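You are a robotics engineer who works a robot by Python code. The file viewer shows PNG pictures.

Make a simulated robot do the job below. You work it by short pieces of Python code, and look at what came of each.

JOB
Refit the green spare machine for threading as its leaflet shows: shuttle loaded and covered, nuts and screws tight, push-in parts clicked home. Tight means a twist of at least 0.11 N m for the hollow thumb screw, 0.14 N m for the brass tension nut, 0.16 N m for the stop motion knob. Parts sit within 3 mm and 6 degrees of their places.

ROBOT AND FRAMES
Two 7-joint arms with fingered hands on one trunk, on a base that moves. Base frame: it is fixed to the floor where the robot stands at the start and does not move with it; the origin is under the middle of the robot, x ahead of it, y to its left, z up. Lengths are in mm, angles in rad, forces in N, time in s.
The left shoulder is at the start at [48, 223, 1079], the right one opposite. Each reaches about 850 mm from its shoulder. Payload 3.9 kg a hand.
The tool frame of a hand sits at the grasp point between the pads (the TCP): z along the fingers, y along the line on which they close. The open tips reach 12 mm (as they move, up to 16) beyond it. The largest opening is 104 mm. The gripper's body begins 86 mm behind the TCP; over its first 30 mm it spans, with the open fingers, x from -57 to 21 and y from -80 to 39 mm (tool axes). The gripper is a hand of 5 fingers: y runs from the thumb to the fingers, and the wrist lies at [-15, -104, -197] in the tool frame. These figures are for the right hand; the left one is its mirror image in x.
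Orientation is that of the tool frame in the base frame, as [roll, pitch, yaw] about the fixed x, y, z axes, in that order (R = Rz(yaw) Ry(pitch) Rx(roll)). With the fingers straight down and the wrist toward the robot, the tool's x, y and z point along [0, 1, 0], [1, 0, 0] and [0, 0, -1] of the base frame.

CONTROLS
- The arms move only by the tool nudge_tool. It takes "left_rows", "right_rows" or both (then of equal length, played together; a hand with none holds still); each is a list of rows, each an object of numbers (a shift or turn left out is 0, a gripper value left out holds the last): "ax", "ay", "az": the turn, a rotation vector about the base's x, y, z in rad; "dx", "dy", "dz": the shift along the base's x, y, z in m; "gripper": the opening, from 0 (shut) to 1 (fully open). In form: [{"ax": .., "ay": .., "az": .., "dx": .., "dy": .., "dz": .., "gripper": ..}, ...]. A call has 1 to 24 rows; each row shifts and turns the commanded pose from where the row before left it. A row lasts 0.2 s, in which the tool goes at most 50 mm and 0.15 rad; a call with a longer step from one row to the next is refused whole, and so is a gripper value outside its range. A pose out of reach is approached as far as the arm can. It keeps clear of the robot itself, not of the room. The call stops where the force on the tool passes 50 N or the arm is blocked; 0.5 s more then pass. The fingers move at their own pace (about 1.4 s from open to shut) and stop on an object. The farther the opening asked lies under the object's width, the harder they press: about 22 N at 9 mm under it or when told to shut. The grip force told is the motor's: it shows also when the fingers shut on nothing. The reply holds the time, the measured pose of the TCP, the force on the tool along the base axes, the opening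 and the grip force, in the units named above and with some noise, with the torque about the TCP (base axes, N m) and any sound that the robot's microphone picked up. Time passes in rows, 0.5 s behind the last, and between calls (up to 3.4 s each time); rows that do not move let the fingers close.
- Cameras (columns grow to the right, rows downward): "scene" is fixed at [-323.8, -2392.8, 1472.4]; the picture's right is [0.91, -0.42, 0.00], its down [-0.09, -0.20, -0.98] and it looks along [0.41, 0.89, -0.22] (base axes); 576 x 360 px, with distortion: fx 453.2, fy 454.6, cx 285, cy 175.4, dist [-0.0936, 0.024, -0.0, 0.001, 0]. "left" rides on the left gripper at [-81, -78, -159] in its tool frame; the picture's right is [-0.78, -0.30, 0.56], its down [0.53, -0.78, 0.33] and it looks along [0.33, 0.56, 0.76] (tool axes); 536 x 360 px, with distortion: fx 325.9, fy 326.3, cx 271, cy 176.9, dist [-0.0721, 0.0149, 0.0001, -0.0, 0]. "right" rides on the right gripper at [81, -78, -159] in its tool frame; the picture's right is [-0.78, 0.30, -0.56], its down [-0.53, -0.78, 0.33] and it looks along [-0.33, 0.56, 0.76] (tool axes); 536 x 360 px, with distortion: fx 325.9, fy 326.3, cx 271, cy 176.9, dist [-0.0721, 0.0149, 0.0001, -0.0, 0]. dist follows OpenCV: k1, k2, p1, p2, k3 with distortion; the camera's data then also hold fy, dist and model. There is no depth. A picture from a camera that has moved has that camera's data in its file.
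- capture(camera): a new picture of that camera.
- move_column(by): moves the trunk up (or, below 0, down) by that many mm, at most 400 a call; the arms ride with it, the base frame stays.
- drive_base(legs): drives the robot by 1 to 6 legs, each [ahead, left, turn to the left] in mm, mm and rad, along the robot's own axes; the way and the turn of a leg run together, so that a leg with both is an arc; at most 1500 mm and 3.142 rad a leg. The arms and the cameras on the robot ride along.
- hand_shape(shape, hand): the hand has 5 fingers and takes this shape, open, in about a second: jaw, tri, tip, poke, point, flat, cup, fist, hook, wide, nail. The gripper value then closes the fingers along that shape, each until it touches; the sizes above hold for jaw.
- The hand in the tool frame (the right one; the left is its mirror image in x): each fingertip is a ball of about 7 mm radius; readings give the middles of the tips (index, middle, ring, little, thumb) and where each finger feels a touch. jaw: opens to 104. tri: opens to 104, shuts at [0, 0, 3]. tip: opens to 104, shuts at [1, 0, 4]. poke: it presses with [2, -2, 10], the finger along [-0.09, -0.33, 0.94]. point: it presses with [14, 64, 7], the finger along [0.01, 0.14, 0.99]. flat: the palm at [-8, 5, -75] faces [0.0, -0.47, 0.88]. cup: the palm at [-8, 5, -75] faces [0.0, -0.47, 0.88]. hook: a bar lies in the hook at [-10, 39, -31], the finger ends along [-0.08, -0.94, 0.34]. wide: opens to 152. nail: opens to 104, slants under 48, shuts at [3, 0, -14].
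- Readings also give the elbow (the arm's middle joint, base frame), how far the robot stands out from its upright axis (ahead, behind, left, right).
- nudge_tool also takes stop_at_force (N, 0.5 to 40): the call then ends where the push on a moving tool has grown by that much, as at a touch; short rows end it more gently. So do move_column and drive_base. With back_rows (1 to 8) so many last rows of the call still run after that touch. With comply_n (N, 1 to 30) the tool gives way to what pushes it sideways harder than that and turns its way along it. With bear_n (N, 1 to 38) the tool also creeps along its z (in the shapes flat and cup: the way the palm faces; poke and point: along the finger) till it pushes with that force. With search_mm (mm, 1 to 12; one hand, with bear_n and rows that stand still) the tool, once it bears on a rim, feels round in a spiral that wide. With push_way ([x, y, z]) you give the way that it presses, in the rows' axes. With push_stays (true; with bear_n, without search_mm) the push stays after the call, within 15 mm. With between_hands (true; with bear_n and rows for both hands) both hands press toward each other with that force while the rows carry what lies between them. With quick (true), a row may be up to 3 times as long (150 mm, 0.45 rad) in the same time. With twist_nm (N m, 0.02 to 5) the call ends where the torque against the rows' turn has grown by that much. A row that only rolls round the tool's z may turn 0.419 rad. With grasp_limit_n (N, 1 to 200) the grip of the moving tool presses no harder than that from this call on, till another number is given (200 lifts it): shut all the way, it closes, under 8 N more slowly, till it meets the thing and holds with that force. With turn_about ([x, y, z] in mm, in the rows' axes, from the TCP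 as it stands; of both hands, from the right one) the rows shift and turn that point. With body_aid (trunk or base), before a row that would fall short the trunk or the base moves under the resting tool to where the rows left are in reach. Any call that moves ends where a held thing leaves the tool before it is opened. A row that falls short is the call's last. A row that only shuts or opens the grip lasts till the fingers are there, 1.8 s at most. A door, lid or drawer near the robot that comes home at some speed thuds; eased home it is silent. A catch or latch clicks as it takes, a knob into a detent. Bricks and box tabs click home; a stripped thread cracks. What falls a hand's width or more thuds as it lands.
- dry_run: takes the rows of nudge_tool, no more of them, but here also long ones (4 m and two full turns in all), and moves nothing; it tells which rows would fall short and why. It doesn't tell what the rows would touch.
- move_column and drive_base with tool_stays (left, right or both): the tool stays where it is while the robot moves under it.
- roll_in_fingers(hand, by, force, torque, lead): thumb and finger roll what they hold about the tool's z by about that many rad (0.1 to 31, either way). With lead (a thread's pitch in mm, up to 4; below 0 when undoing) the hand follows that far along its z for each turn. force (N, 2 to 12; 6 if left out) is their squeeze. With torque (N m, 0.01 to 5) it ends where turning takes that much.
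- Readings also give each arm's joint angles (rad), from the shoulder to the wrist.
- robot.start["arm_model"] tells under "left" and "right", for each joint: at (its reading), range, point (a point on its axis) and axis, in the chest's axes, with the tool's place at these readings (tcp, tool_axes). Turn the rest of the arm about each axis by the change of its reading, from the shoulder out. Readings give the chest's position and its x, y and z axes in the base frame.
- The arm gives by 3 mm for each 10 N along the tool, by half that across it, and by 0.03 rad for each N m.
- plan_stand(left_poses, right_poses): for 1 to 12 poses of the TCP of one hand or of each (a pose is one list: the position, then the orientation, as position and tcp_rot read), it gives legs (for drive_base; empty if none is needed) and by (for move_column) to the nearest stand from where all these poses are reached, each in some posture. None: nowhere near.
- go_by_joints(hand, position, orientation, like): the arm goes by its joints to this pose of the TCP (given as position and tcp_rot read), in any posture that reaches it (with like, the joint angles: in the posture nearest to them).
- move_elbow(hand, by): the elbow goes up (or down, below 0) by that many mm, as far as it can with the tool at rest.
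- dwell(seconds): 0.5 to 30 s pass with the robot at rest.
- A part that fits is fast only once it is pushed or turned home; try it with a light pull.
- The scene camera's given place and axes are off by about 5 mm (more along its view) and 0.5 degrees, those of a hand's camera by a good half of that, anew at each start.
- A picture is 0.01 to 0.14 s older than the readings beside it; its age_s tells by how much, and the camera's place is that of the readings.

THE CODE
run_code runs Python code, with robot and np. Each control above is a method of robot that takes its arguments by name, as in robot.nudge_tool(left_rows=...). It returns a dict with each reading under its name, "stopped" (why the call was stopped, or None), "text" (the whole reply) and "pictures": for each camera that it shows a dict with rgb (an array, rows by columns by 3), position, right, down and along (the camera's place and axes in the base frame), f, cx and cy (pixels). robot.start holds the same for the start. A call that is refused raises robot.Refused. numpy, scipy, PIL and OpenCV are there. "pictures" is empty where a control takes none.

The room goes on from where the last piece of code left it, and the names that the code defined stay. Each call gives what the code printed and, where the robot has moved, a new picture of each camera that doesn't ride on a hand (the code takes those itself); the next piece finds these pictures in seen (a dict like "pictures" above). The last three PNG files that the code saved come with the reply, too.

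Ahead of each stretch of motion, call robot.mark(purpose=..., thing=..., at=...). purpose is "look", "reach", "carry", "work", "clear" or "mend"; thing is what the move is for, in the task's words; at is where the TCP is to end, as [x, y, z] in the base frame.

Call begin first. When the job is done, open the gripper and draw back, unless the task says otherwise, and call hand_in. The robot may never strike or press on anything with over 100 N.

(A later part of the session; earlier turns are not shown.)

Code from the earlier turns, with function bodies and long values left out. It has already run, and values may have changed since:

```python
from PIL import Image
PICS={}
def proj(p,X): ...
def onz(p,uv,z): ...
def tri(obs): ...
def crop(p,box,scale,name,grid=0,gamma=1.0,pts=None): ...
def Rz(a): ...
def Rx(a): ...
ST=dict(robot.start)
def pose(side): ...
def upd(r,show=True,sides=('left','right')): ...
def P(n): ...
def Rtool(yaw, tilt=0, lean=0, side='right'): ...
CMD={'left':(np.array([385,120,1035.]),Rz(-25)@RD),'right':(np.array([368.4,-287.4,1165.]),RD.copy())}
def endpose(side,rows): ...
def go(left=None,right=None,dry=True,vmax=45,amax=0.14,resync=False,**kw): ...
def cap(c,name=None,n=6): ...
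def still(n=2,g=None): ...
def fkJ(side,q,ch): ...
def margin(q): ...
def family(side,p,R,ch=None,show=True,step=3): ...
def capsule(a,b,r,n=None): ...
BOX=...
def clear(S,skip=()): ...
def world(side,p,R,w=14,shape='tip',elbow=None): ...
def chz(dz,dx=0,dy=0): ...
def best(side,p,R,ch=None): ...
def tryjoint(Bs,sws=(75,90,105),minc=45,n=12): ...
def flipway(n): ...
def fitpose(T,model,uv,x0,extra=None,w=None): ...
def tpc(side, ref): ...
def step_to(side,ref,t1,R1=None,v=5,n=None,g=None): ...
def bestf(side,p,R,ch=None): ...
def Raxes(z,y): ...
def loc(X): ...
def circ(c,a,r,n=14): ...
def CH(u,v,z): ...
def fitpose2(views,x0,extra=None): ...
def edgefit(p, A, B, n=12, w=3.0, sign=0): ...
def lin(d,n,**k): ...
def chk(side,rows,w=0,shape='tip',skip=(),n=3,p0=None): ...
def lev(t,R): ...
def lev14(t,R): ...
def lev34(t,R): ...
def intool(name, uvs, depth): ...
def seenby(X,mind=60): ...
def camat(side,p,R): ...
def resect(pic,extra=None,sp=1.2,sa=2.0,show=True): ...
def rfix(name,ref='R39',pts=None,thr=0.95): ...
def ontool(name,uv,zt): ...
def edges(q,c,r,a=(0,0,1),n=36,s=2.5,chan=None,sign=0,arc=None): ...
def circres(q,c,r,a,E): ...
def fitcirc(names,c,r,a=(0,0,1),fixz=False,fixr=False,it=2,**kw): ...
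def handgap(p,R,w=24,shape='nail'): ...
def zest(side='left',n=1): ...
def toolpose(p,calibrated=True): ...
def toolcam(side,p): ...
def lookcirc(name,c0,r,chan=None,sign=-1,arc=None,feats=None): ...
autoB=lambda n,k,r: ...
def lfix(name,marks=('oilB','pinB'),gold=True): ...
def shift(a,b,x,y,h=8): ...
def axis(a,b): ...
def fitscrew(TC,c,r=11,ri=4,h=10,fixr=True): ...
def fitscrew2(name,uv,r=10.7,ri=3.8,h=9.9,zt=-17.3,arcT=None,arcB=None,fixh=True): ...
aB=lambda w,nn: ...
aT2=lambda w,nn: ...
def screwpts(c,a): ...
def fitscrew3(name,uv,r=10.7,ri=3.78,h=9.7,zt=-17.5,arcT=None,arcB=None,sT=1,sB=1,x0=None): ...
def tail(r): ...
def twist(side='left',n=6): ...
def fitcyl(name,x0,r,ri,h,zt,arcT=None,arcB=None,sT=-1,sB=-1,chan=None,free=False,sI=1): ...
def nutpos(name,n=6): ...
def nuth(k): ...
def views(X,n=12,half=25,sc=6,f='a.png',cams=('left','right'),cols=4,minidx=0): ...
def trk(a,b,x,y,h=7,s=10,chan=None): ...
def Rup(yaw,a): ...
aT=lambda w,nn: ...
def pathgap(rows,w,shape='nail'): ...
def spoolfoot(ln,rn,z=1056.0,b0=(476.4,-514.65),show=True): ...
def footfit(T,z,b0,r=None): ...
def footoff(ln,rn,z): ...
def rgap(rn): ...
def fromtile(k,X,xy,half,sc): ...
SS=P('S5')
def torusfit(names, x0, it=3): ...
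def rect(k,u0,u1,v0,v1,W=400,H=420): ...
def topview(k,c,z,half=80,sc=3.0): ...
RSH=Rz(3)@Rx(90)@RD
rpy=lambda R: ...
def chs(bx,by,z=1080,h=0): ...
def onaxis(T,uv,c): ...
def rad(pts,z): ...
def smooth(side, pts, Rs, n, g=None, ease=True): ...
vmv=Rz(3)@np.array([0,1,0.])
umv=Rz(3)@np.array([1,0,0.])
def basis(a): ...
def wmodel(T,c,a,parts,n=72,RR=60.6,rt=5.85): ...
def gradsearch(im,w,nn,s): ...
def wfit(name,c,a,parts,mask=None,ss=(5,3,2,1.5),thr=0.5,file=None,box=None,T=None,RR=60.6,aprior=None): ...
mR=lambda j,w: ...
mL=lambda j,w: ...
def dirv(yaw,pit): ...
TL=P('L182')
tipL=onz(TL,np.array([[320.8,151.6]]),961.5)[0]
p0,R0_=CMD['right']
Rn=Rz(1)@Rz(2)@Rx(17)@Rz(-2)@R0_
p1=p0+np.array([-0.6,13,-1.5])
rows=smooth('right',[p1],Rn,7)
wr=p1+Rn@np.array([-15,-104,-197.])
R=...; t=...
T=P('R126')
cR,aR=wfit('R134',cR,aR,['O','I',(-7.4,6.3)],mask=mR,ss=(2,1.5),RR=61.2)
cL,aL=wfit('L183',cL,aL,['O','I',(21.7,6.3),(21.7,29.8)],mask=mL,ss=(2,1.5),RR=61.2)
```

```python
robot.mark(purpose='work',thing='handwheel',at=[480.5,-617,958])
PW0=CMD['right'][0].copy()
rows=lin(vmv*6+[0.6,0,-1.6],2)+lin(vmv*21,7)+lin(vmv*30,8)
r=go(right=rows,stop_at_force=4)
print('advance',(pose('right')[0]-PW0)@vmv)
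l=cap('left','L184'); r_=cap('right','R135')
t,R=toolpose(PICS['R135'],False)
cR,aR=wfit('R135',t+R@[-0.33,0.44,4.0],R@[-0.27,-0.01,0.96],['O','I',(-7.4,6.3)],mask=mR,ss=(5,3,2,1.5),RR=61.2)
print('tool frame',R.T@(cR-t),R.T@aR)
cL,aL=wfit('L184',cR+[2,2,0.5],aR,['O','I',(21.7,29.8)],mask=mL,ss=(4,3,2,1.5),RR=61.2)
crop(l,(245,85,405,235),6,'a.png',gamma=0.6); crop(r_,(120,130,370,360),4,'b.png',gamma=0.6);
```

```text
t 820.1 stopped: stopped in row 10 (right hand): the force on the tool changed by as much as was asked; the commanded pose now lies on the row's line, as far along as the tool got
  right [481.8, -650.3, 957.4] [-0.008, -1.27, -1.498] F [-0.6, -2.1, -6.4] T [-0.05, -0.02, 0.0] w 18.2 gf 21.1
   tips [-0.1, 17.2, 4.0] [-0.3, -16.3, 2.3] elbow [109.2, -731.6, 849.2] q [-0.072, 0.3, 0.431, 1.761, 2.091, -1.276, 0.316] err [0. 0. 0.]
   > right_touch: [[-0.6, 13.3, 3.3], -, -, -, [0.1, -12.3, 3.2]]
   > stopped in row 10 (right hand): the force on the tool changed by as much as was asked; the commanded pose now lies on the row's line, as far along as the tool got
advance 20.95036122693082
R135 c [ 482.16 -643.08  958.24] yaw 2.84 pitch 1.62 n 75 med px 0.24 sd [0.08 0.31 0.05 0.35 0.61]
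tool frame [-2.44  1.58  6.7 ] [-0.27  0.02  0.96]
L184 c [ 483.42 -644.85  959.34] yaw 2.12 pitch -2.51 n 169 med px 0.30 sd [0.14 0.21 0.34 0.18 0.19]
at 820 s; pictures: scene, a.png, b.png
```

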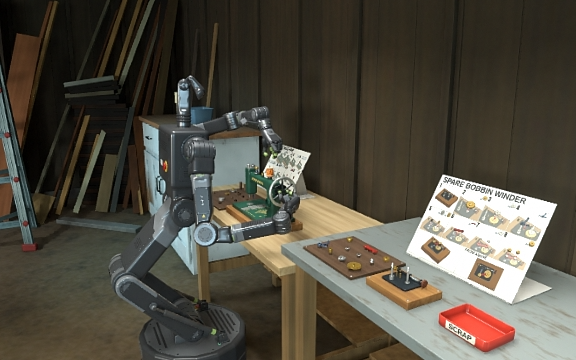

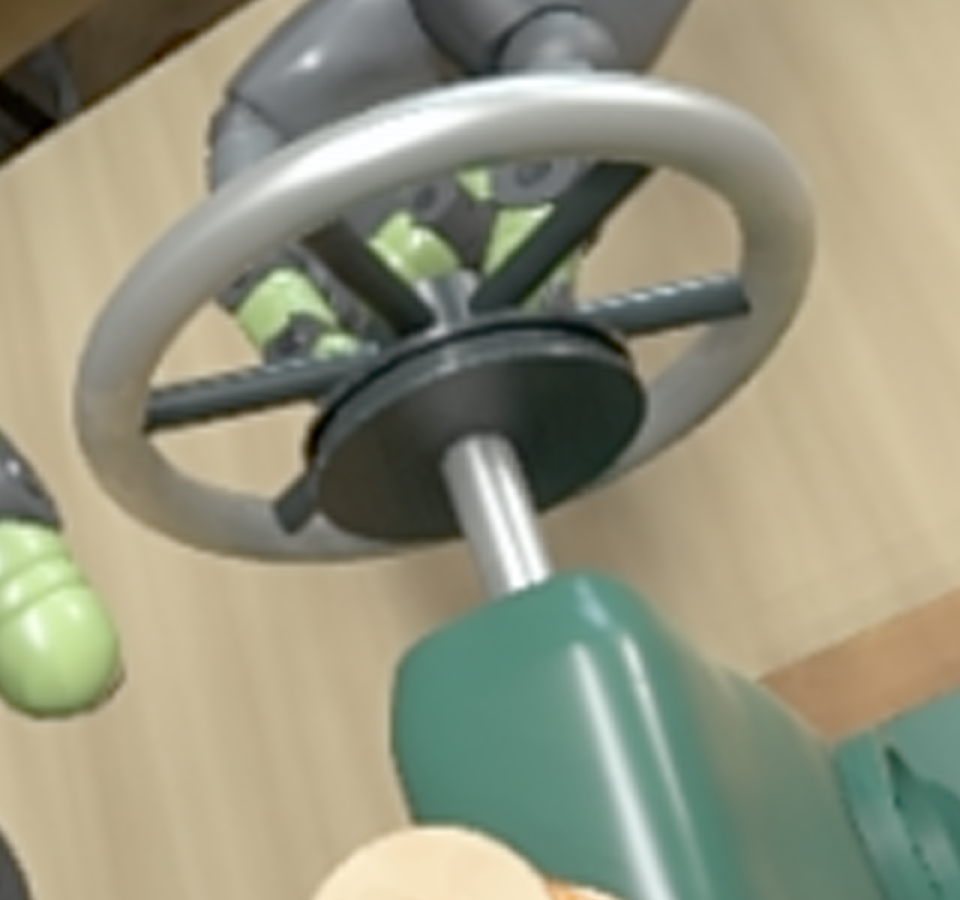

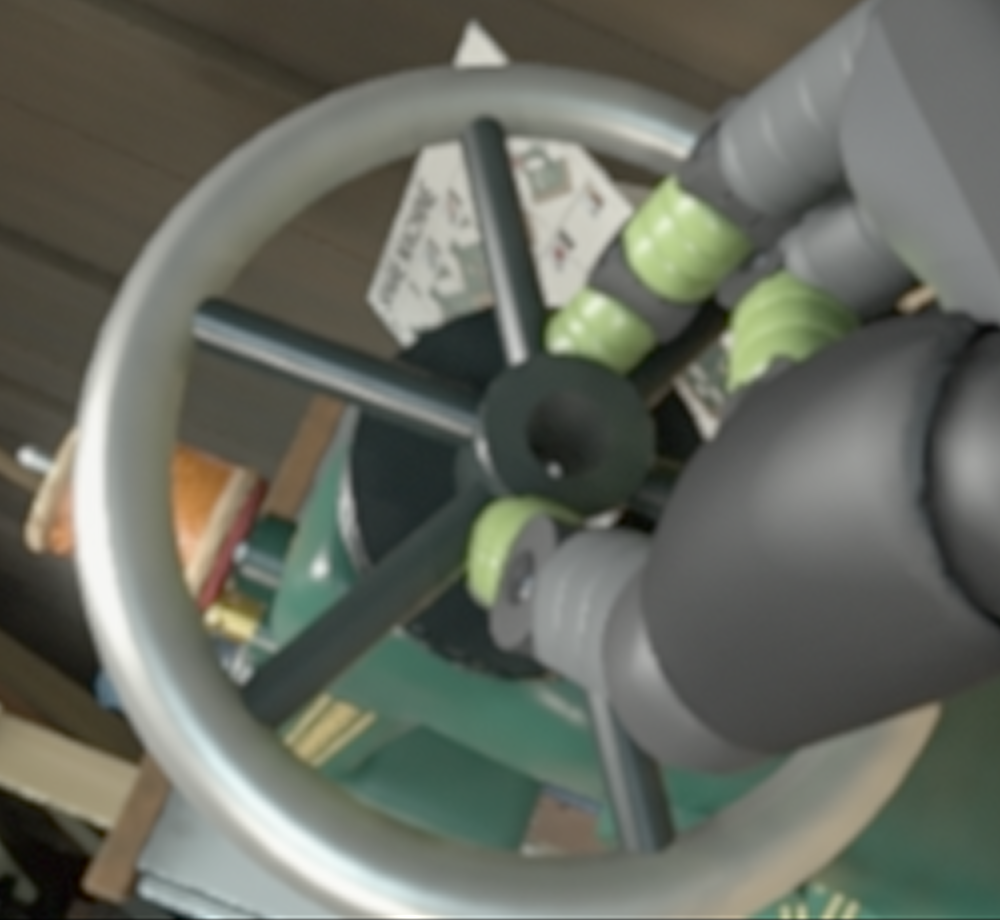

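```python
T=P('L184')
c1,a1=wfit('L184',cL,aL,['O','I'],mask=mL,ss=(2,1.5),RR=61.2)
c2,a2=wfit('L184',cL,aL,[(21.7,29.8)],ss=(2,1.5),aprior=1,file='a.png',box=(290,130,360,190))
for c,a in((cL,aL),(c1,a1),(c2,a2)):
    m=c+21.7*a; print(m.round(2),proj(T,m).round(2))
TIPL=np.array([483.3,-634.1,960]); sh=TIPL+vmv*12.2; print('shoulder',sh,proj(T,sh))
print('px per mm x,z,v',(proj(T,sh+umv)-proj(T,sh)).round(2),(proj(T,sh+[0,0,1])-proj(T,sh)).round(2),(proj(T,sh+vmv)-proj(T,sh)).round(2))
A=crop(PICS['L183'],(310,145,340,175),18,None,grid=5,gamma=0.5,pts=proj(T,circ(sh,vmv,6,16))); B=crop(PICS['L184'],(310,145,340,175),18,None,grid=5,gamma=0.4,pts=proj(T,circ(sh,vmv,6,16)))
Image.fromarray(np.hstack([A,B])).save('b.png')
```

```text
L184 c [ 483.53 -645.24  959.04] yaw 2.19 pitch -2.25 n 105 med px 0.24 sd [0.23 0.33 0.46 0.22 0.23]
L184 c [ 484.55 -647.14  955.05] yaw 2.45 pitch -2.10 n 64 med px 0.14 sd [0.34 0.57 1.   0.42 0.41]
[ 482.61 -623.19  958.39] [[324.5  160.47]]
[ 482.7  -623.57  958.18] [[324.43 160.27]]
[ 483.63 -625.48  954.26] [[324.87 160.5 ]]
shoulder [ 482.66 -621.92  960.  ] [[324.07 160.94]]
px per mm x,z,v [[-0.84  0.44]] [[-0.43 -0.36]] [[0.27 0.79]]
at 820 s; pictures: a.png, b.png
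```

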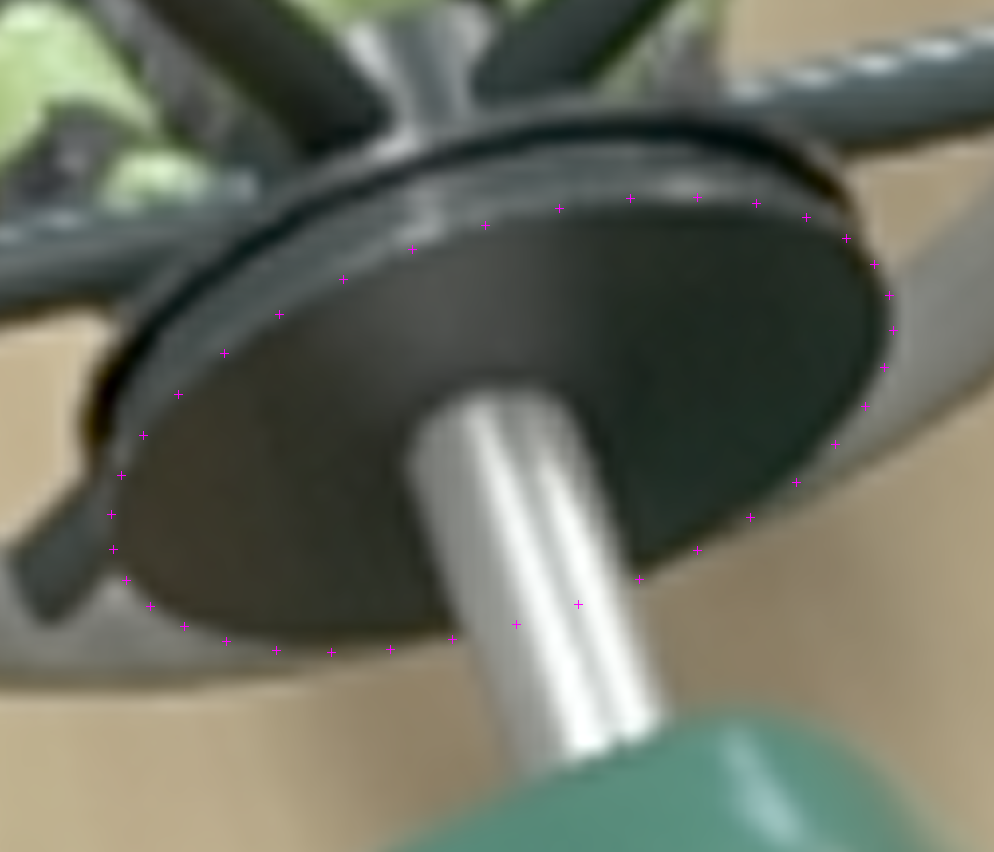

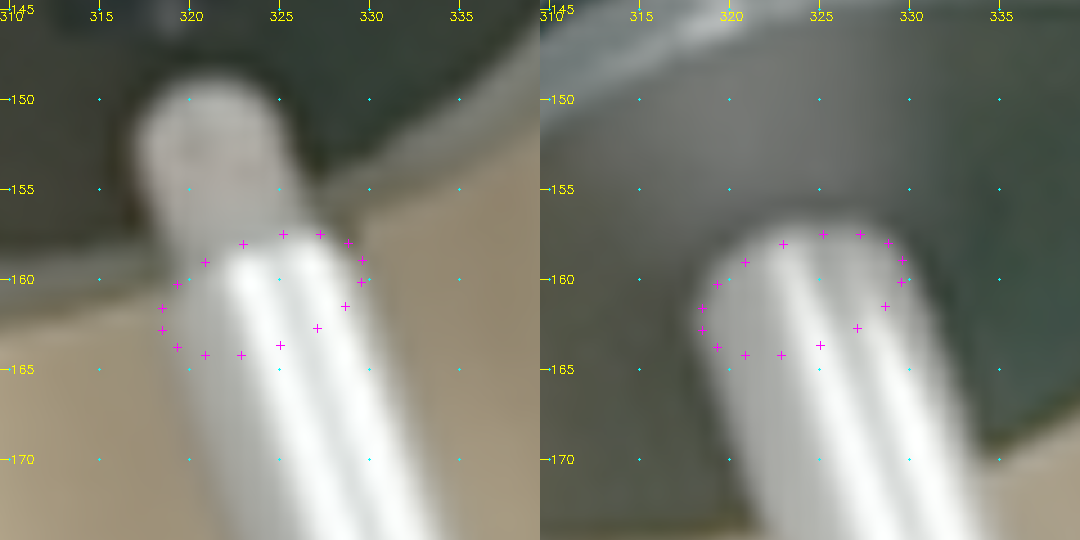

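```python
PW1=CMD['right'][0].copy()
rows=lin(vmv*0.3+[0,0,1.6],2)+lin(vmv*6,4)+lin(vmv*30,8)
r=go(right=rows,stop_at_force=6)
print('advance',(pose('right')[0]-PW1)@vmv)
l=cap('left','L185'); r_=cap('right','R136')
t,R=toolpose(PICS['R136'],False)
cR,aR=wfit('R136',t+R@[-1.5,1,5.5],R@[-0.27,0.0,0.96],['O','I',(-7.4,6.3)],mask=mR,ss=(5,3,2,1.5),RR=61.2)
print('tool frame',R.T@(cR-t),R.T@aR)
cL,aL=wfit('L185',cR+[2,0,0.5],aR,['O','I',(21.7,29.8)],mask=mL,ss=(4,3,2,1.5),RR=61.2); print('mouth',cL+21.7*aL)
crop(l,(245,85,405,235),6,'a.png',gamma=0.6); crop(r_,(120,130,370,360),4,'b.png',gamma=0.6);
```

```text
t 823.8 stopped: stopped in row 14 (right hand): the force on the tool changed by as much as was asked; the commanded pose now lies on the row's line, as far along as the tool got
  right [480.4, -616.9, 960.4] [-0.008, -1.27, -1.498] F [2.0, -2.4, -7.5] T [-0.05, 0.01, -0.01] w 18.1 gf 22.0
   tips [-0.1, 17.2, 4.0] [-0.3, -16.3, 2.3] elbow [98.9, -712.7, 843.7] q [-0.093, 0.251, 0.38, 1.834, 2.039, -1.216, 0.328] err [0. 0. 0.]
   > right_touch: [[0.7, 13.9, 4.2], -, -, -, [1.0, -12.8, 2.8]]
   > stopped in row 14 (right hand): the force on the tool changed by as much as was asked; the commanded pose now lies on the row's line, as far along as the tool got
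advance 33.427496799542865
R136 c [ 480.22 -611.46  960.73] yaw 4.65 pitch 1.95 n 110 med px 0.25 sd [0.07 0.23 0.04 0.32 0.45]
tool frame [-1.74  1.34  4.95] [-0.26 -0.02  0.96]
L185 c [ 481.93 -611.49  961.11] yaw 2.65 pitch -1.55 n 147 med px 0.34 sd [0.15 0.2  0.37 0.16 0.2 ]
mouth [ 480.93 -589.82  960.52]
at 824 s; pictures: scene, a.png, b.png
```

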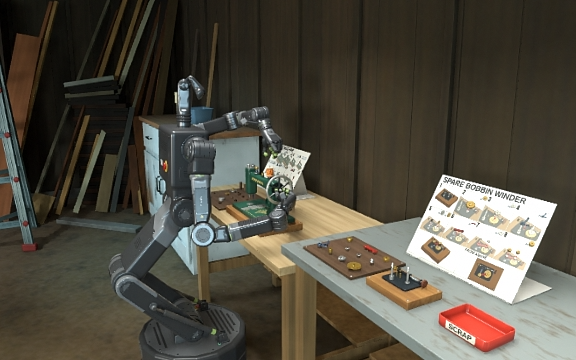

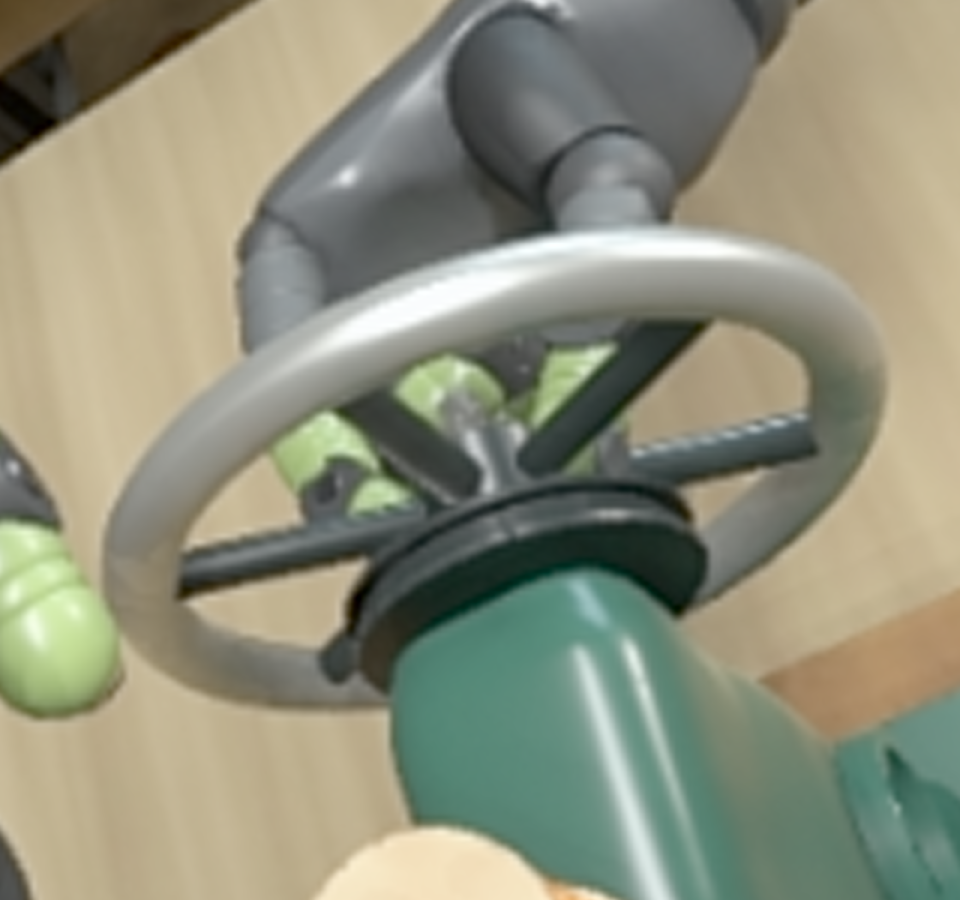

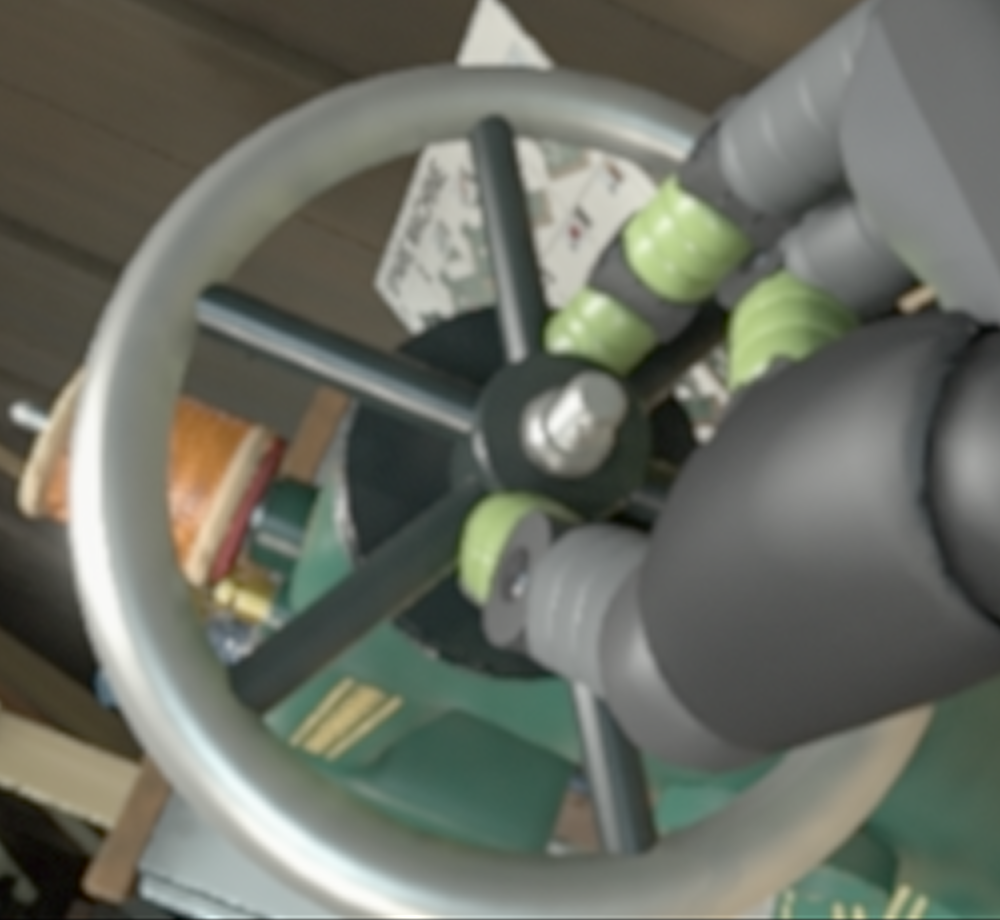

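```python
import time
BOX['wheel']=((-70,-325,892),(66,-295,1028))
def torso_gap(side,q,c):
    p,R,_,Pp=fkJ(side,q,c); wr=p+R@np.array([-15 if side=='right' else 15,-104,-197]); S_=np.vstack([capsule(Pp[1]+(Pp[3]-Pp[1])*0.45,Pp[3],50),capsule(Pp[3],wr,48)])
    L_=(S_[:,:3]-c[0])@c[1].T; qq=np.maximum(np.array([-100,-130,-330])-L_,L_-np.array([110,130,90])); return float((np.linalg.norm(np.maximum(qq,0),axis=1)-S_[:,3]).min())
def bestq(side,p,R,c,w=30,shape='nail',skip=('table','washer','knob','shaft','wheel')):
    f=[x for x in family(side,p,R,c,show=False) if 30<=x[0]<=105]
    if not f: return None
    x=max(f,key=lambda x:min(margin(x[1]),torso_gap(side,x[1],c)/60+0.1)-abs(x[0]-65)/600); d=clear(world(side,np.array(p,float),R,w,shape,x[2]),skip); k=min(d,key=d.get)
    return (x[0],round(margin(x[1]),2),round(torso_gap(side,x[1],c)),k,round(d[k]),x[1].round(2).tolist())
t0=time.time()
for bx,by,z,h in[(100,-180,1160,0),(100,-130,1160,0),(60,-150,1160,0),(100,-180,1160,12),(60,-130,1100,0),(100,-150,1100,-10)]:
    c=chs(bx,by,z,h); print(bx,by,z,h)
    print('   washer',bestq('right',[453.7,74.6,772],Rtool(60),c))
    print('   pre ',bestq('right',[483,-655,960],RSH,c))
print(time.time()-t0)
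```

```text
100 -180 1160 0
   washer (60, 0.23, 26, 'head', -9, [1.02, -0.17, -1.52, 1.39, 0.6, -1.04, 0.58])
   pre  (60, 0.36, 165, 'pillar', 67, [0.07, 0.98, 0.28, 1.04, 2.51, -1.57, -0.08])
100 -130 1160 0
   washer (60, 0.38, 45, 'head', -11, [0.99, -0.02, -1.5, 1.57, 0.59, -1.08, 0.57])
   pre  (60, 0.24, 169, 'pillar', 67, [0.34, 1.04, 0.08, 0.68, 2.5, -1.76, -0.17])
60 -150 1160 0
   washer (60, 0.31, 37, 'cover', 17, [1.03, -0.1, -1.46, 1.38, 0.67, -1.01, 0.45])
   pre  (60, 0.31, 167, 'pillar', 67, [0.49, 1.02, -0.08, 0.65, 2.51, -1.7, -0.17])
100 -180 1160 12
   washer (60, 0.43, 52, 'head', -43, [1.0, 0.03, -1.46, 1.56, 0.52, -1.12, 0.71])
   pre  (60, 0.37, 160, 'pillar', 67, [-0.38, 0.89, 0.81, 1.11, 2.5, -1.62, -0.07])
60 -130 1100 0
   washer (75, 0.39, 57, 'head', -23, [1.31, -0.02, -1.58, 1.59, 0.81, -1.04, 0.67])
   pre  (60, 0.3, 174, 'pillar', 67, [0.49, 1.12, 0.01, 0.75, 2.56, -1.7, -0.05])
100 -150 1100 -10
   washer (60, 0.15, 22, 'head', -4, [1.13, -0.25, -1.5, 1.51, 0.7, -1.16, 0.51])
   pre  (45, 0.33, 159, 'pillar', 67, [0.6, 0.92, 0.05, 0.94, 2.33, -1.67, 0.09])
1.3196442127227783
at 824 s; pictures: none, as the robot has not moved
```

```python
def allq(side,p,R,c,w=30,shape='nail',sws=(15,30,45,60,75,90)):
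    out=[]
    for x in family(side,p,R,c,show=False):
        if x[0] not in sws: continue
        wr=np.array(p,float)+R@np.array([-15 if side=='right' else 15,-104,-197]); S=fkJ(side,x[1],c)[3][1]
        d=clear(np.vstack([capsule(wr,x[2],52),capsule(S,x[2],58)])); k=min(d,key=d.get)
        out.append((x[0],round(margin(x[1]),2),round(torso_gap(side,x[1],c)),k,round(d[k])))
    return out
for bx,by,z,h in[(60,-180,1160,0),(20,-150,1100,0),(20,-200,1100,8),(60,-200,1160,8),(40,-260,1160,0),(40,-300,1160,8)]:
    c=chs(bx,by,z,h); print(bx,by,z,h)
    print('   washer',allq('right',[453.7,74.6,772],Rtool(60),c))
    print('   knob  ',allq('right',[387.6,-26,772],Rtool(60),c))
    print('   pre   ',[a[:2] for a in allq('right',[483,-655,960],RSH,c)],bestq('right',[483,-655,960],RSH,c))
```

```text
60 -180 1160 0
   washer [(15, 0.05, -14, 'table', 77), (30, 0.13, 1, 'head', 69), (45, 0.18, 15, 'head', 43), (60, 0.21, 25, 'head', 20), (75, 0.21, 32, 'head', 3), (90, 0.18, 33, 'head', 3)]
   knob   [(15, 0.34, 20, 'table', 38), (30, 0.44, 39, 'table', 45), (45, 0.51, 53, 'head', 58), (60, 0.54, 63, 'head', 39), (75, 0.53, 69, 'arm', 17), (90, 0.48, 69, 'head', 6)]
   pre    [(15, 0.16), (30, 0.26), (45, 0.36), (60, 0.34), (75, 0.11), (90, -0.13)] (60, 0.34, 166, 'pillar', 67, [0.3, 1.0, 0.06, 0.89, 2.52, -1.57, -0.12])
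20 -150 1100 0
   washer [(15, 0.07, -5, 'table', 26), (30, 0.17, 14, 'table', 44), (45, 0.25, 30, 'head', 48), (60, 0.29, 42, 'head', 25), (75, 0.31, 48, 'head', 8), (90, 0.3, 50, 'head', 0)]
   knob   [(15, 0.33, 24, 'table', 1), (30, 0.45, 45, 'table', -3), (45, 0.55, 63, 'table', 33), (60, 0.61, 77, 'head', 45), (75, 0.61, 84, 'head', 31), (90, 0.61, 85, 'head', 18)]
   pre    [(15, 0.14), (30, 0.23), (45, 0.31), (60, 0.3), (75, 0.06), (90, -0.18)] (60, 0.3, 171, 'pillar', 67, [0.67, 1.08, -0.18, 0.71, 2.56, -1.64, -0.06])
20 -200 1100 8
   washer [(15, 0.07, -2, 'table', 33), (30, 0.17, 16, 'wood', 38), (45, 0.25, 32, 'head', 30), (60, 0.3, 43, 'head', 7), (75, 0.32, 50, 'head', -9), (90, 0.31, 51, 'head', -16)]
   knob   [(15, 0.31, 23, 'table', -17), (30, 0.44, 44, 'table', -1), (45, 0.54, 62, 'wood', 19), (60, 0.6, 76, 'head', 28), (75, 0.62, 83, 'arm', -2), (90, 0.6, 84, 'head', -5)]
   pre    [(15, 0.2), (30, 0.34), (45, 0.45), (60, 0.31), (75, 0.07), (90, -0.17)] (45, 0.45, 164, 'pillar', 67, [0.1, 0.95, 0.6, 1.12, 2.33, -1.56, 0.15])
60 -200 1160 8
   washer [(15, 0.11, -5, 'table', 71), (30, 0.2, 11, 'head', 52), (45, 0.26, 25, 'head', 23), (60, 0.3, 36, 'head', 0), (75, 0.3, 43, 'head', -19), (90, 0.28, 44, 'nbar', -11)]
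   knob   [(15, 0.38, 27, 'table', 26), (30, 0.48, 46, 'table', 43), (45, 0.56, 60, 'head', 45), (60, 0.6, 71, 'arm', 20), (75, 0.6, 77, 'arm', -13), (90, 0.55, 77, 'head', -13)]
   pre    [(15, 0.15), (30, 0.28), (45, 0.39), (60, 0.36), (75, 0.12), (90, -0.12)] (45, 0.39, 156, 'pillar', 67, [-0.02, 0.85, 0.64, 1.09, 2.28, -1.61, 0.03])
40 -260 1160 0
   washer [(15, -0.22, -34, 'head', 98), (30, -0.17, -25, 'head', 83), (45, -0.13, -17, 'head', 70), (60, -0.12, -10, 'head', 59), (75, -0.12, -6, 'head', 51), (90, -0.13, -4, 'head', 51)]
   knob   [(15, 0.14, -10, 'table', 59), (30, 0.22, 10, 'table', 70), (45, 0.27, 23, 'head', 60), (60, 0.29, 34, 'head', 45), (75, 0.29, 40, 'head', 33), (90, 0.25, 41, 'head', 23)]
   pre    [(15, 0.32), (30, 0.47), (45, 0.6), (60, 0.36), (75, 0.11), (90, -0.15)] (45, 0.6, 149, 'pillar', 67, [0.21, 0.8, 0.27, 1.23, 2.27, -1.41, 0.07])
40 -300 1160 8
   washer [(15, -0.22, -28, 'head', 86), (30, -0.17, -21, 'head', 73), (45, -0.14, -14, 'head', 63), (60, -0.12, -9, 'head', 53), (75, -0.12, -5, 'head', 48), (90, -0.13, -3, 'head', 48)]
   knob   [(15, 0.13, -8, 'table', 58), (30, 0.22, 11, 'head', 68), (45, 0.27, 25, 'head', 50), (60, 0.3, 36, 'head', 35), (75, 0.3, 42, 'arm', 18), (90, 0.27, 43, 'head', 11)]
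   pre    [(15, 0.35), (30, 0.52), (45, 0.62), (60, 0.4), (75, 0.14), (90, -0.14)] (45, 0.62, 142, 'pillar', 67, [-0.09, 0.72, 0.56, 1.46, 2.24, -1.33, 0.14])
at 824 s; pictures: none, as the robot has not moved
```

```python
print('top near front corner',tri([(P('R125'),(313,117)),(P('R124'),(321,120)),(P('R126'),(316,88))]))
print(tri([(P('R125'),(313,117)),(P('R132'),(42,318))]))
for bx,by,z in[(20,-40,1160),(40,-60,1160),(40,-100,1160)]:
    c=chs(bx,by,z); print(bx,by,z)
    for y in(25,45): print('   washer',y,allq('right',[453.7,74.6,772],Rtool(y),c))
crop(PICS['S6'],(140,70,330,290),4.5,'a.png',grid=20,gamma=0.7);
```

```text
top near front corner (array([ 871.3 ,  585.83, 1059.01]), [2.91, 7.16, 10.07])
(array([ 393.57, -385.69, 1074.9 ]), [37.24, 37.24])
20 -40 1160
   washer 25 [(15, 0.29, 16, 'table', 57), (30, 0.4, 35, 'table', 59), (45, 0.48, 51, 'wood', 89), (60, 0.52, 62, 'head', 70), (75, 0.53, 69, 'head', 40), (90, 0.5, 70, 'head', 32)]
   washer 45 [(15, 0.32, 22, 'table', 54), (30, 0.44, 42, 'table', 60), (45, 0.53, 58, 'table', 89), (60, 0.58, 70, 'head', 63), (75, 0.6, 77, 'head', 40), (90, 0.57, 79, 'head', 31)]
40 -60 1160
   washer 25 [(15, 0.26, 10, 'table', 48), (30, 0.36, 30, 'table', 57), (45, 0.43, 45, 'bed', 77), (60, 0.47, 56, 'head', 49), (75, 0.47, 62, 'head', 19), (90, 0.43, 63, 'head', 15)]
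   washer 45 [(15, 0.3, 17, 'table', 46), (30, 0.41, 37, 'table', 57), (45, 0.49, 53, 'head', 76), (60, 0.54, 65, 'head', 46), (75, 0.55, 71, 'head', 22), (90, 0.52, 73, 'head', 15)]
40 -100 1160
   washer 25 [(15, 0.17, -3, 'table', 56), (30, 0.26, 16, 'table', 68), (45, 0.32, 30, 'head', 81), (60, 0.35, 41, 'head', 47), (75, 0.35, 48, 'head', 19), (90, 0.31, 49, 'head', 19)]
   washer 45 [(15, 0.21, 5, 'table', 54), (30, 0.31, 24, 'table', 67), (45, 0.38, 39, 'head', 69), (60, 0.42, 50, 'head', 42), (75, 0.42, 57, 'head', 19), (90, 0.39, 58, 'head', 15)]
at 824 s; pictures: a.png
```

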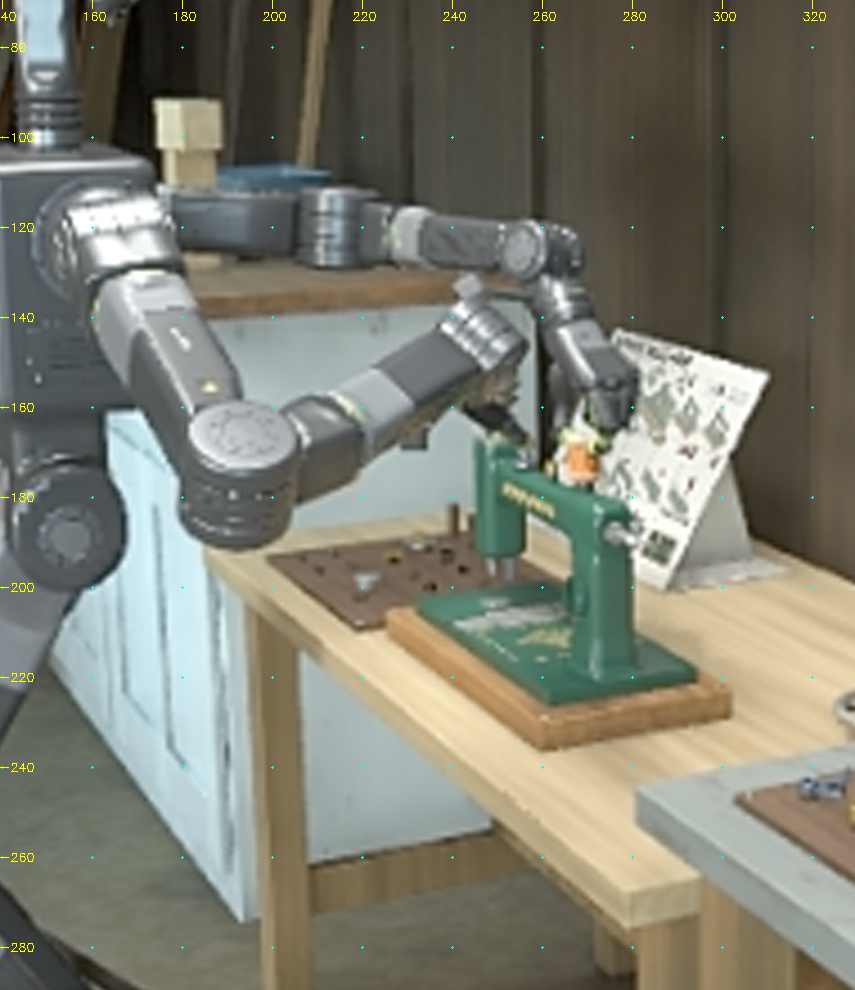

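```python
print(onz(SS,np.array([[193,274.]]),0))
robot.mark(purpose='work',thing='handwheel',at=[480.3,-615.5,959.6])
r=go(right=lin(vmv*1.6+[0,0,-0.8],2)+still(2),dry=False)
robot.mark(purpose='clear',thing='handwheel',at=[392,-692,955])
p0,R0_=CMD['right']
rr=still(2,0.44)+lin(-vmv*14,2)+lin(-vmv*26,2)
sv=CMD['right']; CMD['right']=endpose('right',rr); rr+=smooth('right',[[445,-682,957],[392,-692,955]],RSH,9); CMD['right']=sv
lr=smooth('left',[[490,-400,1095],[530,-170,1070],[552,3,950]],Rtool(0,0,0,'left'),15)
print(max(np.linalg.norm([r['dx'],r['dy'],r['dz']]) for r in lr),max(np.linalg.norm([r['ax'],r['ay'],r['az']]) for r in lr))
ok=chk('left',lr,44,'nail'); ok2=chk('right',rr,46,'tip',skip=('wheel','shaft'))
if ok and ok2:
    r=go(left=lr,right=rr)
    r_=cap('right','R137'); l=cap('left','L186'); crop(r_,(0,0,536,360),2,'a.png'); crop(l,(0,0,536,360),2,'b.png');
```

```text
[[373.87 730.67   0.  ]]
t 824.6 stopped: None
  right [480.4, -616.7, 960.2] [-0.002, -1.27, -1.504] F [0.6, -2.7, -6.0] T [-0.01, 0.0, -0.01] w 18.1 gf 22.2
   tips [-0.1, 17.2, 4.0] [-0.3, -16.3, 2.3] elbow [98.9, -712.7, 843.7] q [-0.091, 0.251, 0.379, 1.833, 2.039, -1.216, 0.326] err [ 0.08 -1.4   0.6 ]
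   > left_mean force: [0.06, -0.03, 0.12]
   > right_mean force: [0.79, -3.24, -6.24]
   > right_touch: [[0.4, 14.9, 4.2], -, -, -, [0.8, -13.0, 3.6]]
0.044007994204465724 0.10729230209104229
15 rows; least clearance [('pin', (36, 1)), ('spool', (48, 1)), ('pbar', (78, 6)), ('stud', (79, 4)), ('wheel', (79, 1))]
every row is in reach
15 rows; least clearance [('pillar', (10, 2)), ('arm', (11, 1)), ('spool', (76, 1)), ('felt', (77, 1)), ('table', (78, 1))]
every row is in reach
t 828.8 stopped: None
  left [551.9, 3.0, 947.5] [3.136, -0.001, 1.571] F [1.1, -0.6, 0.5] T [0.0, 0.0, 0.01] w 43.6 gf 0.0
  right [389.4, -692.4, 954.9] [1.922, -1.565, 2.843] F [0.4, 1.0, 0.1] T [0.01, -0.01, 0.02] w 47.0 gf 0.1
   tips [-1.1, 29.2, -15.1] [-0.7, -28.5, -15.5] elbow [170.6, 144.6, 1157.7] q [1.557, 1.478, -1.548, 1.983, 1.19, -0.979, 0.614] err [-0.1 -0.  -2.5]
   tips [-0.1, 29.8, 4.4] [-0.6, -30.3, 2.7] elbow [30.3, -766.2, 875.7] q [-0.337, 0.401, 0.681, 1.951, 2.091, -1.396, 0.26] err [-2.6 -0.4 -0.1]
at 829 s; pictures: scene, a.png, b.png
```

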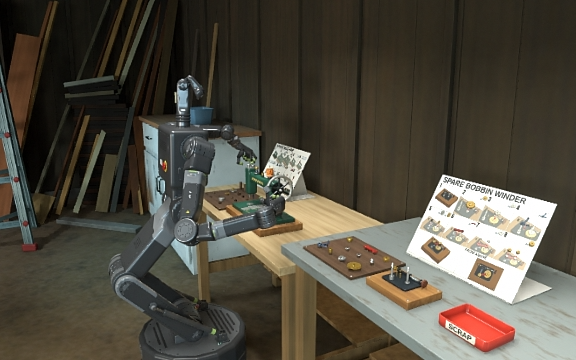

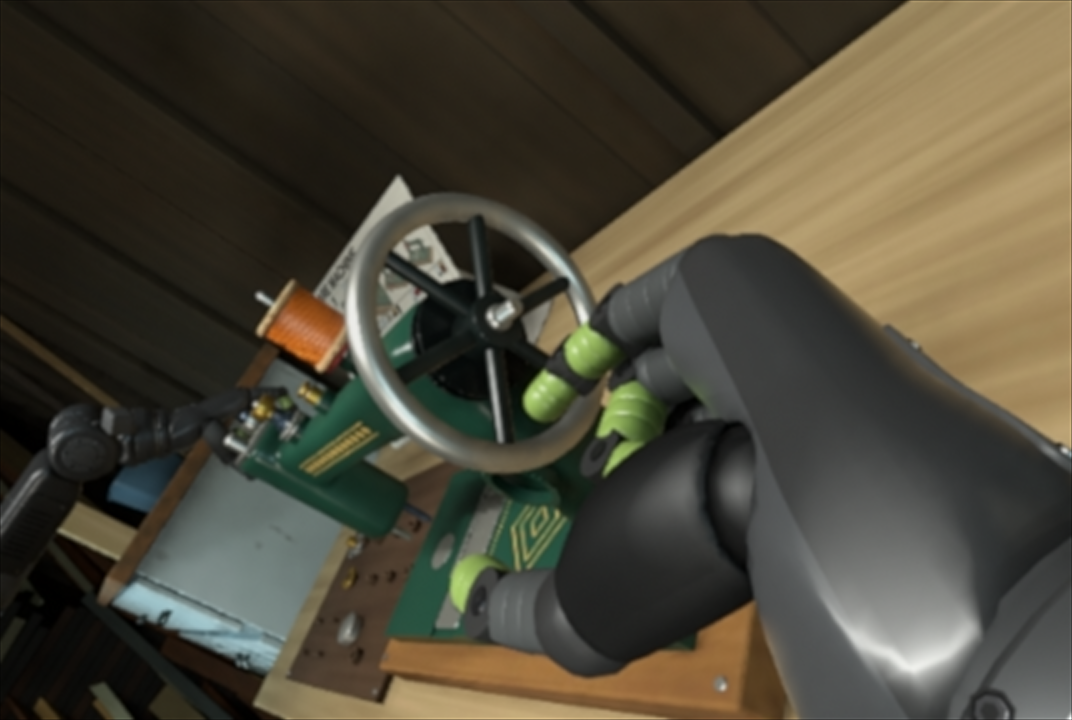

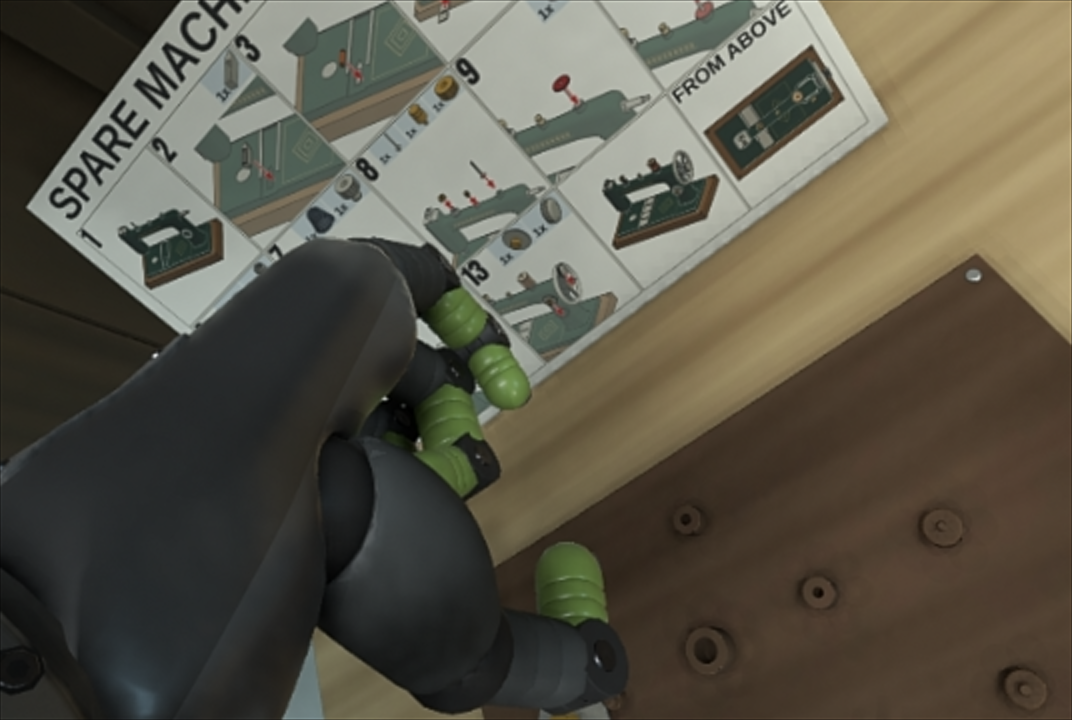

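```python
t,R=toolpose(PICS['R137'],False)
cW,aW=wfit('R137',[480.2,-611.5,960],vmv,['O','I'],mask=lambda j,w:not(w[0]>270 and w[1]>150),ss=(3,2,1.5),RR=61.2)
robot.mark(purpose='reach',thing='brass washer',at=[453.7,74.6,830])
r=robot.drive_base(legs=[[-85,100,-0.007],[0,252,0]]); upd(r); tail(r)
print(r['robot x, y, heading'],r['chest position'],r['right_joint angles'])
for s in('left','right'): CMD[s]=pose(s)
l=cap('left','L187'); r_=cap('right','R138')
crop(l,(0,0,536,360),2,'a.png'); crop(r_,(0,0,536,360),2,'b.png');
```

```text
R137 c [ 482.52 -608.03  959.27] yaw 1.54 pitch 4.67 n 80 med px 0.43 sd [0.29 0.56 0.14 0.5  0.47]
t 832.1 stopped: None
  left [470.0, 346.4, 947.8] [3.139, 0.002, 1.565] F [0.3, -0.5, 0.0] T [-0.01, 0.02, 0.02] w 43.6 gf 0.0
  right [303.9, -346.9, 956.5] [2.101, -1.564, 2.656] F [0.3, 0.6, -0.3] T [-0.01, 0.01, -0.02] w 47.0 gf 0.2

[15.1, -57.4, -0.001] [-1.2, -56.7, 1161.3] [-0.337, 0.401, 0.681, 1.953, 2.091, -1.396, 0.26]
at 832 s; pictures: scene, a.png, b.png
```

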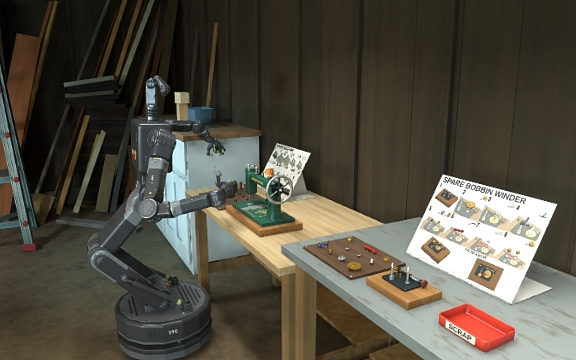

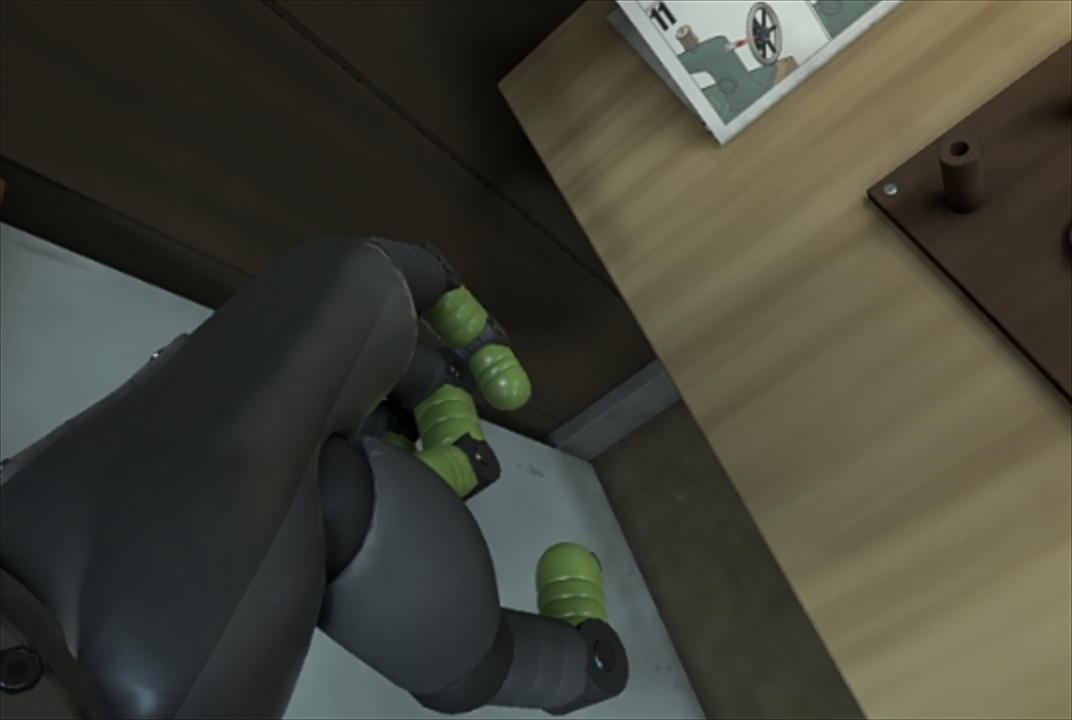

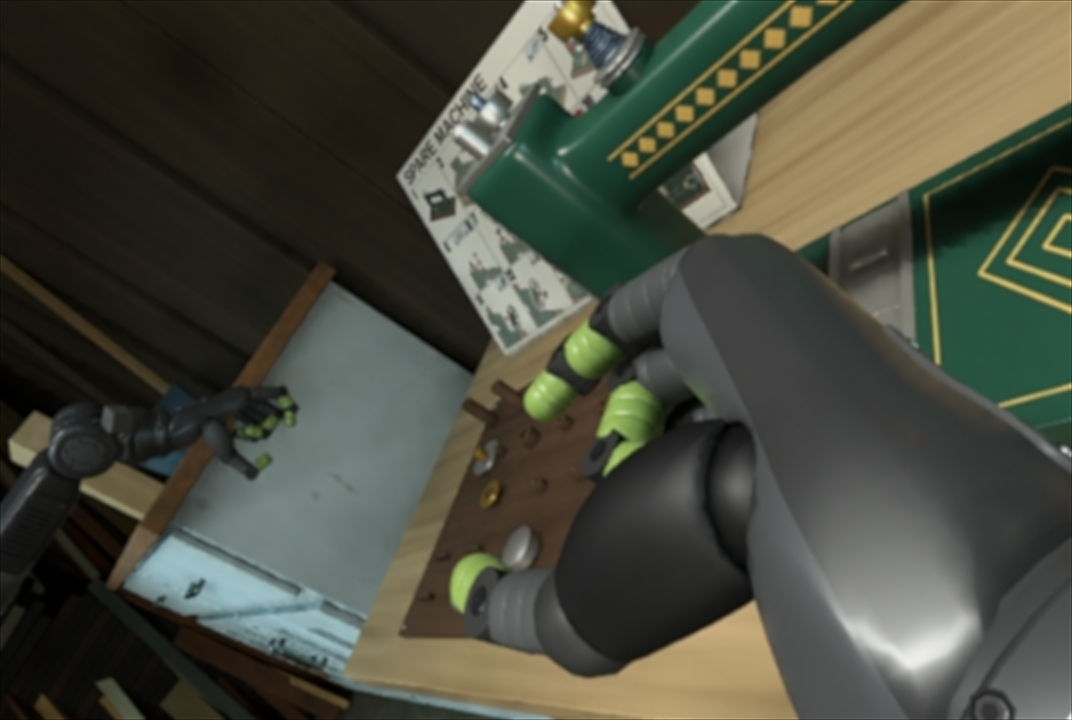

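```python
r=robot.hand_shape(shape='nail',hand='right'); upd(r,sides=('right',))
RWS=Rtool(25)
rows=smooth('right',[[345,-190,930],[425,20,860],[453.7,74.6,812]],RWS,17,g=0.40)
print(max(np.linalg.norm([r['dx'],r['dy'],r['dz']]) for r in rows),max(np.linalg.norm([r['ax'],r['ay'],r['az']]) for r in rows))
if chk('right',rows,60,'nail'):
    r=go(right=rows)
    d=clear(world('right',*CMD['right'],42,'nail',ST['right_elbow'])); print(sorted((round(v),k) for k,v in d.items())[:6])
    r_=cap('right','R139'); crop(r_,(0,0,536,360),2,'a.png',gamma=0.7);
```

```text
t 833.0 stopped: None
  right [303.5, -348.1, 954.8] [2.029, -1.566, 2.729] F [0.4, -0.8, 0.2] T [-0.01, 0.0, 0.01] w 97.8 gf 0.1
0.03256747783523619 0.10695039749602954
17 rows; least clearance [('head', (27, 5)), ('arm', (38, 4)), ('coverknob', (38, 17)), ('washer', (39, 17)), ('nbar', (41, 4))]
every row is in reach
t 837.4 stopped: None
  right [453.9, 73.8, 810.8] [-3.141, -0.002, 2.004] F [-0.6, -0.2, 0.1] T [0.0, 0.03, -0.01] w 42.2 gf 0.0
   tips [1.3, 27.8, -13.0] [0.8, -29.3, -14.8] elbow [259.5, -250.7, 914.8] q [0.754, -0.03, -1.086, 1.616, 0.197, -1.461, 0.74] err [ 0.2 -0.8 -1.2]
[(36, 'washer'), (41, 'coverknob'), (45, 'cover'), (46, 'table'), (57, 'hold1'), (69, 'knob')]
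at 837 s; pictures: scene, a.png
```

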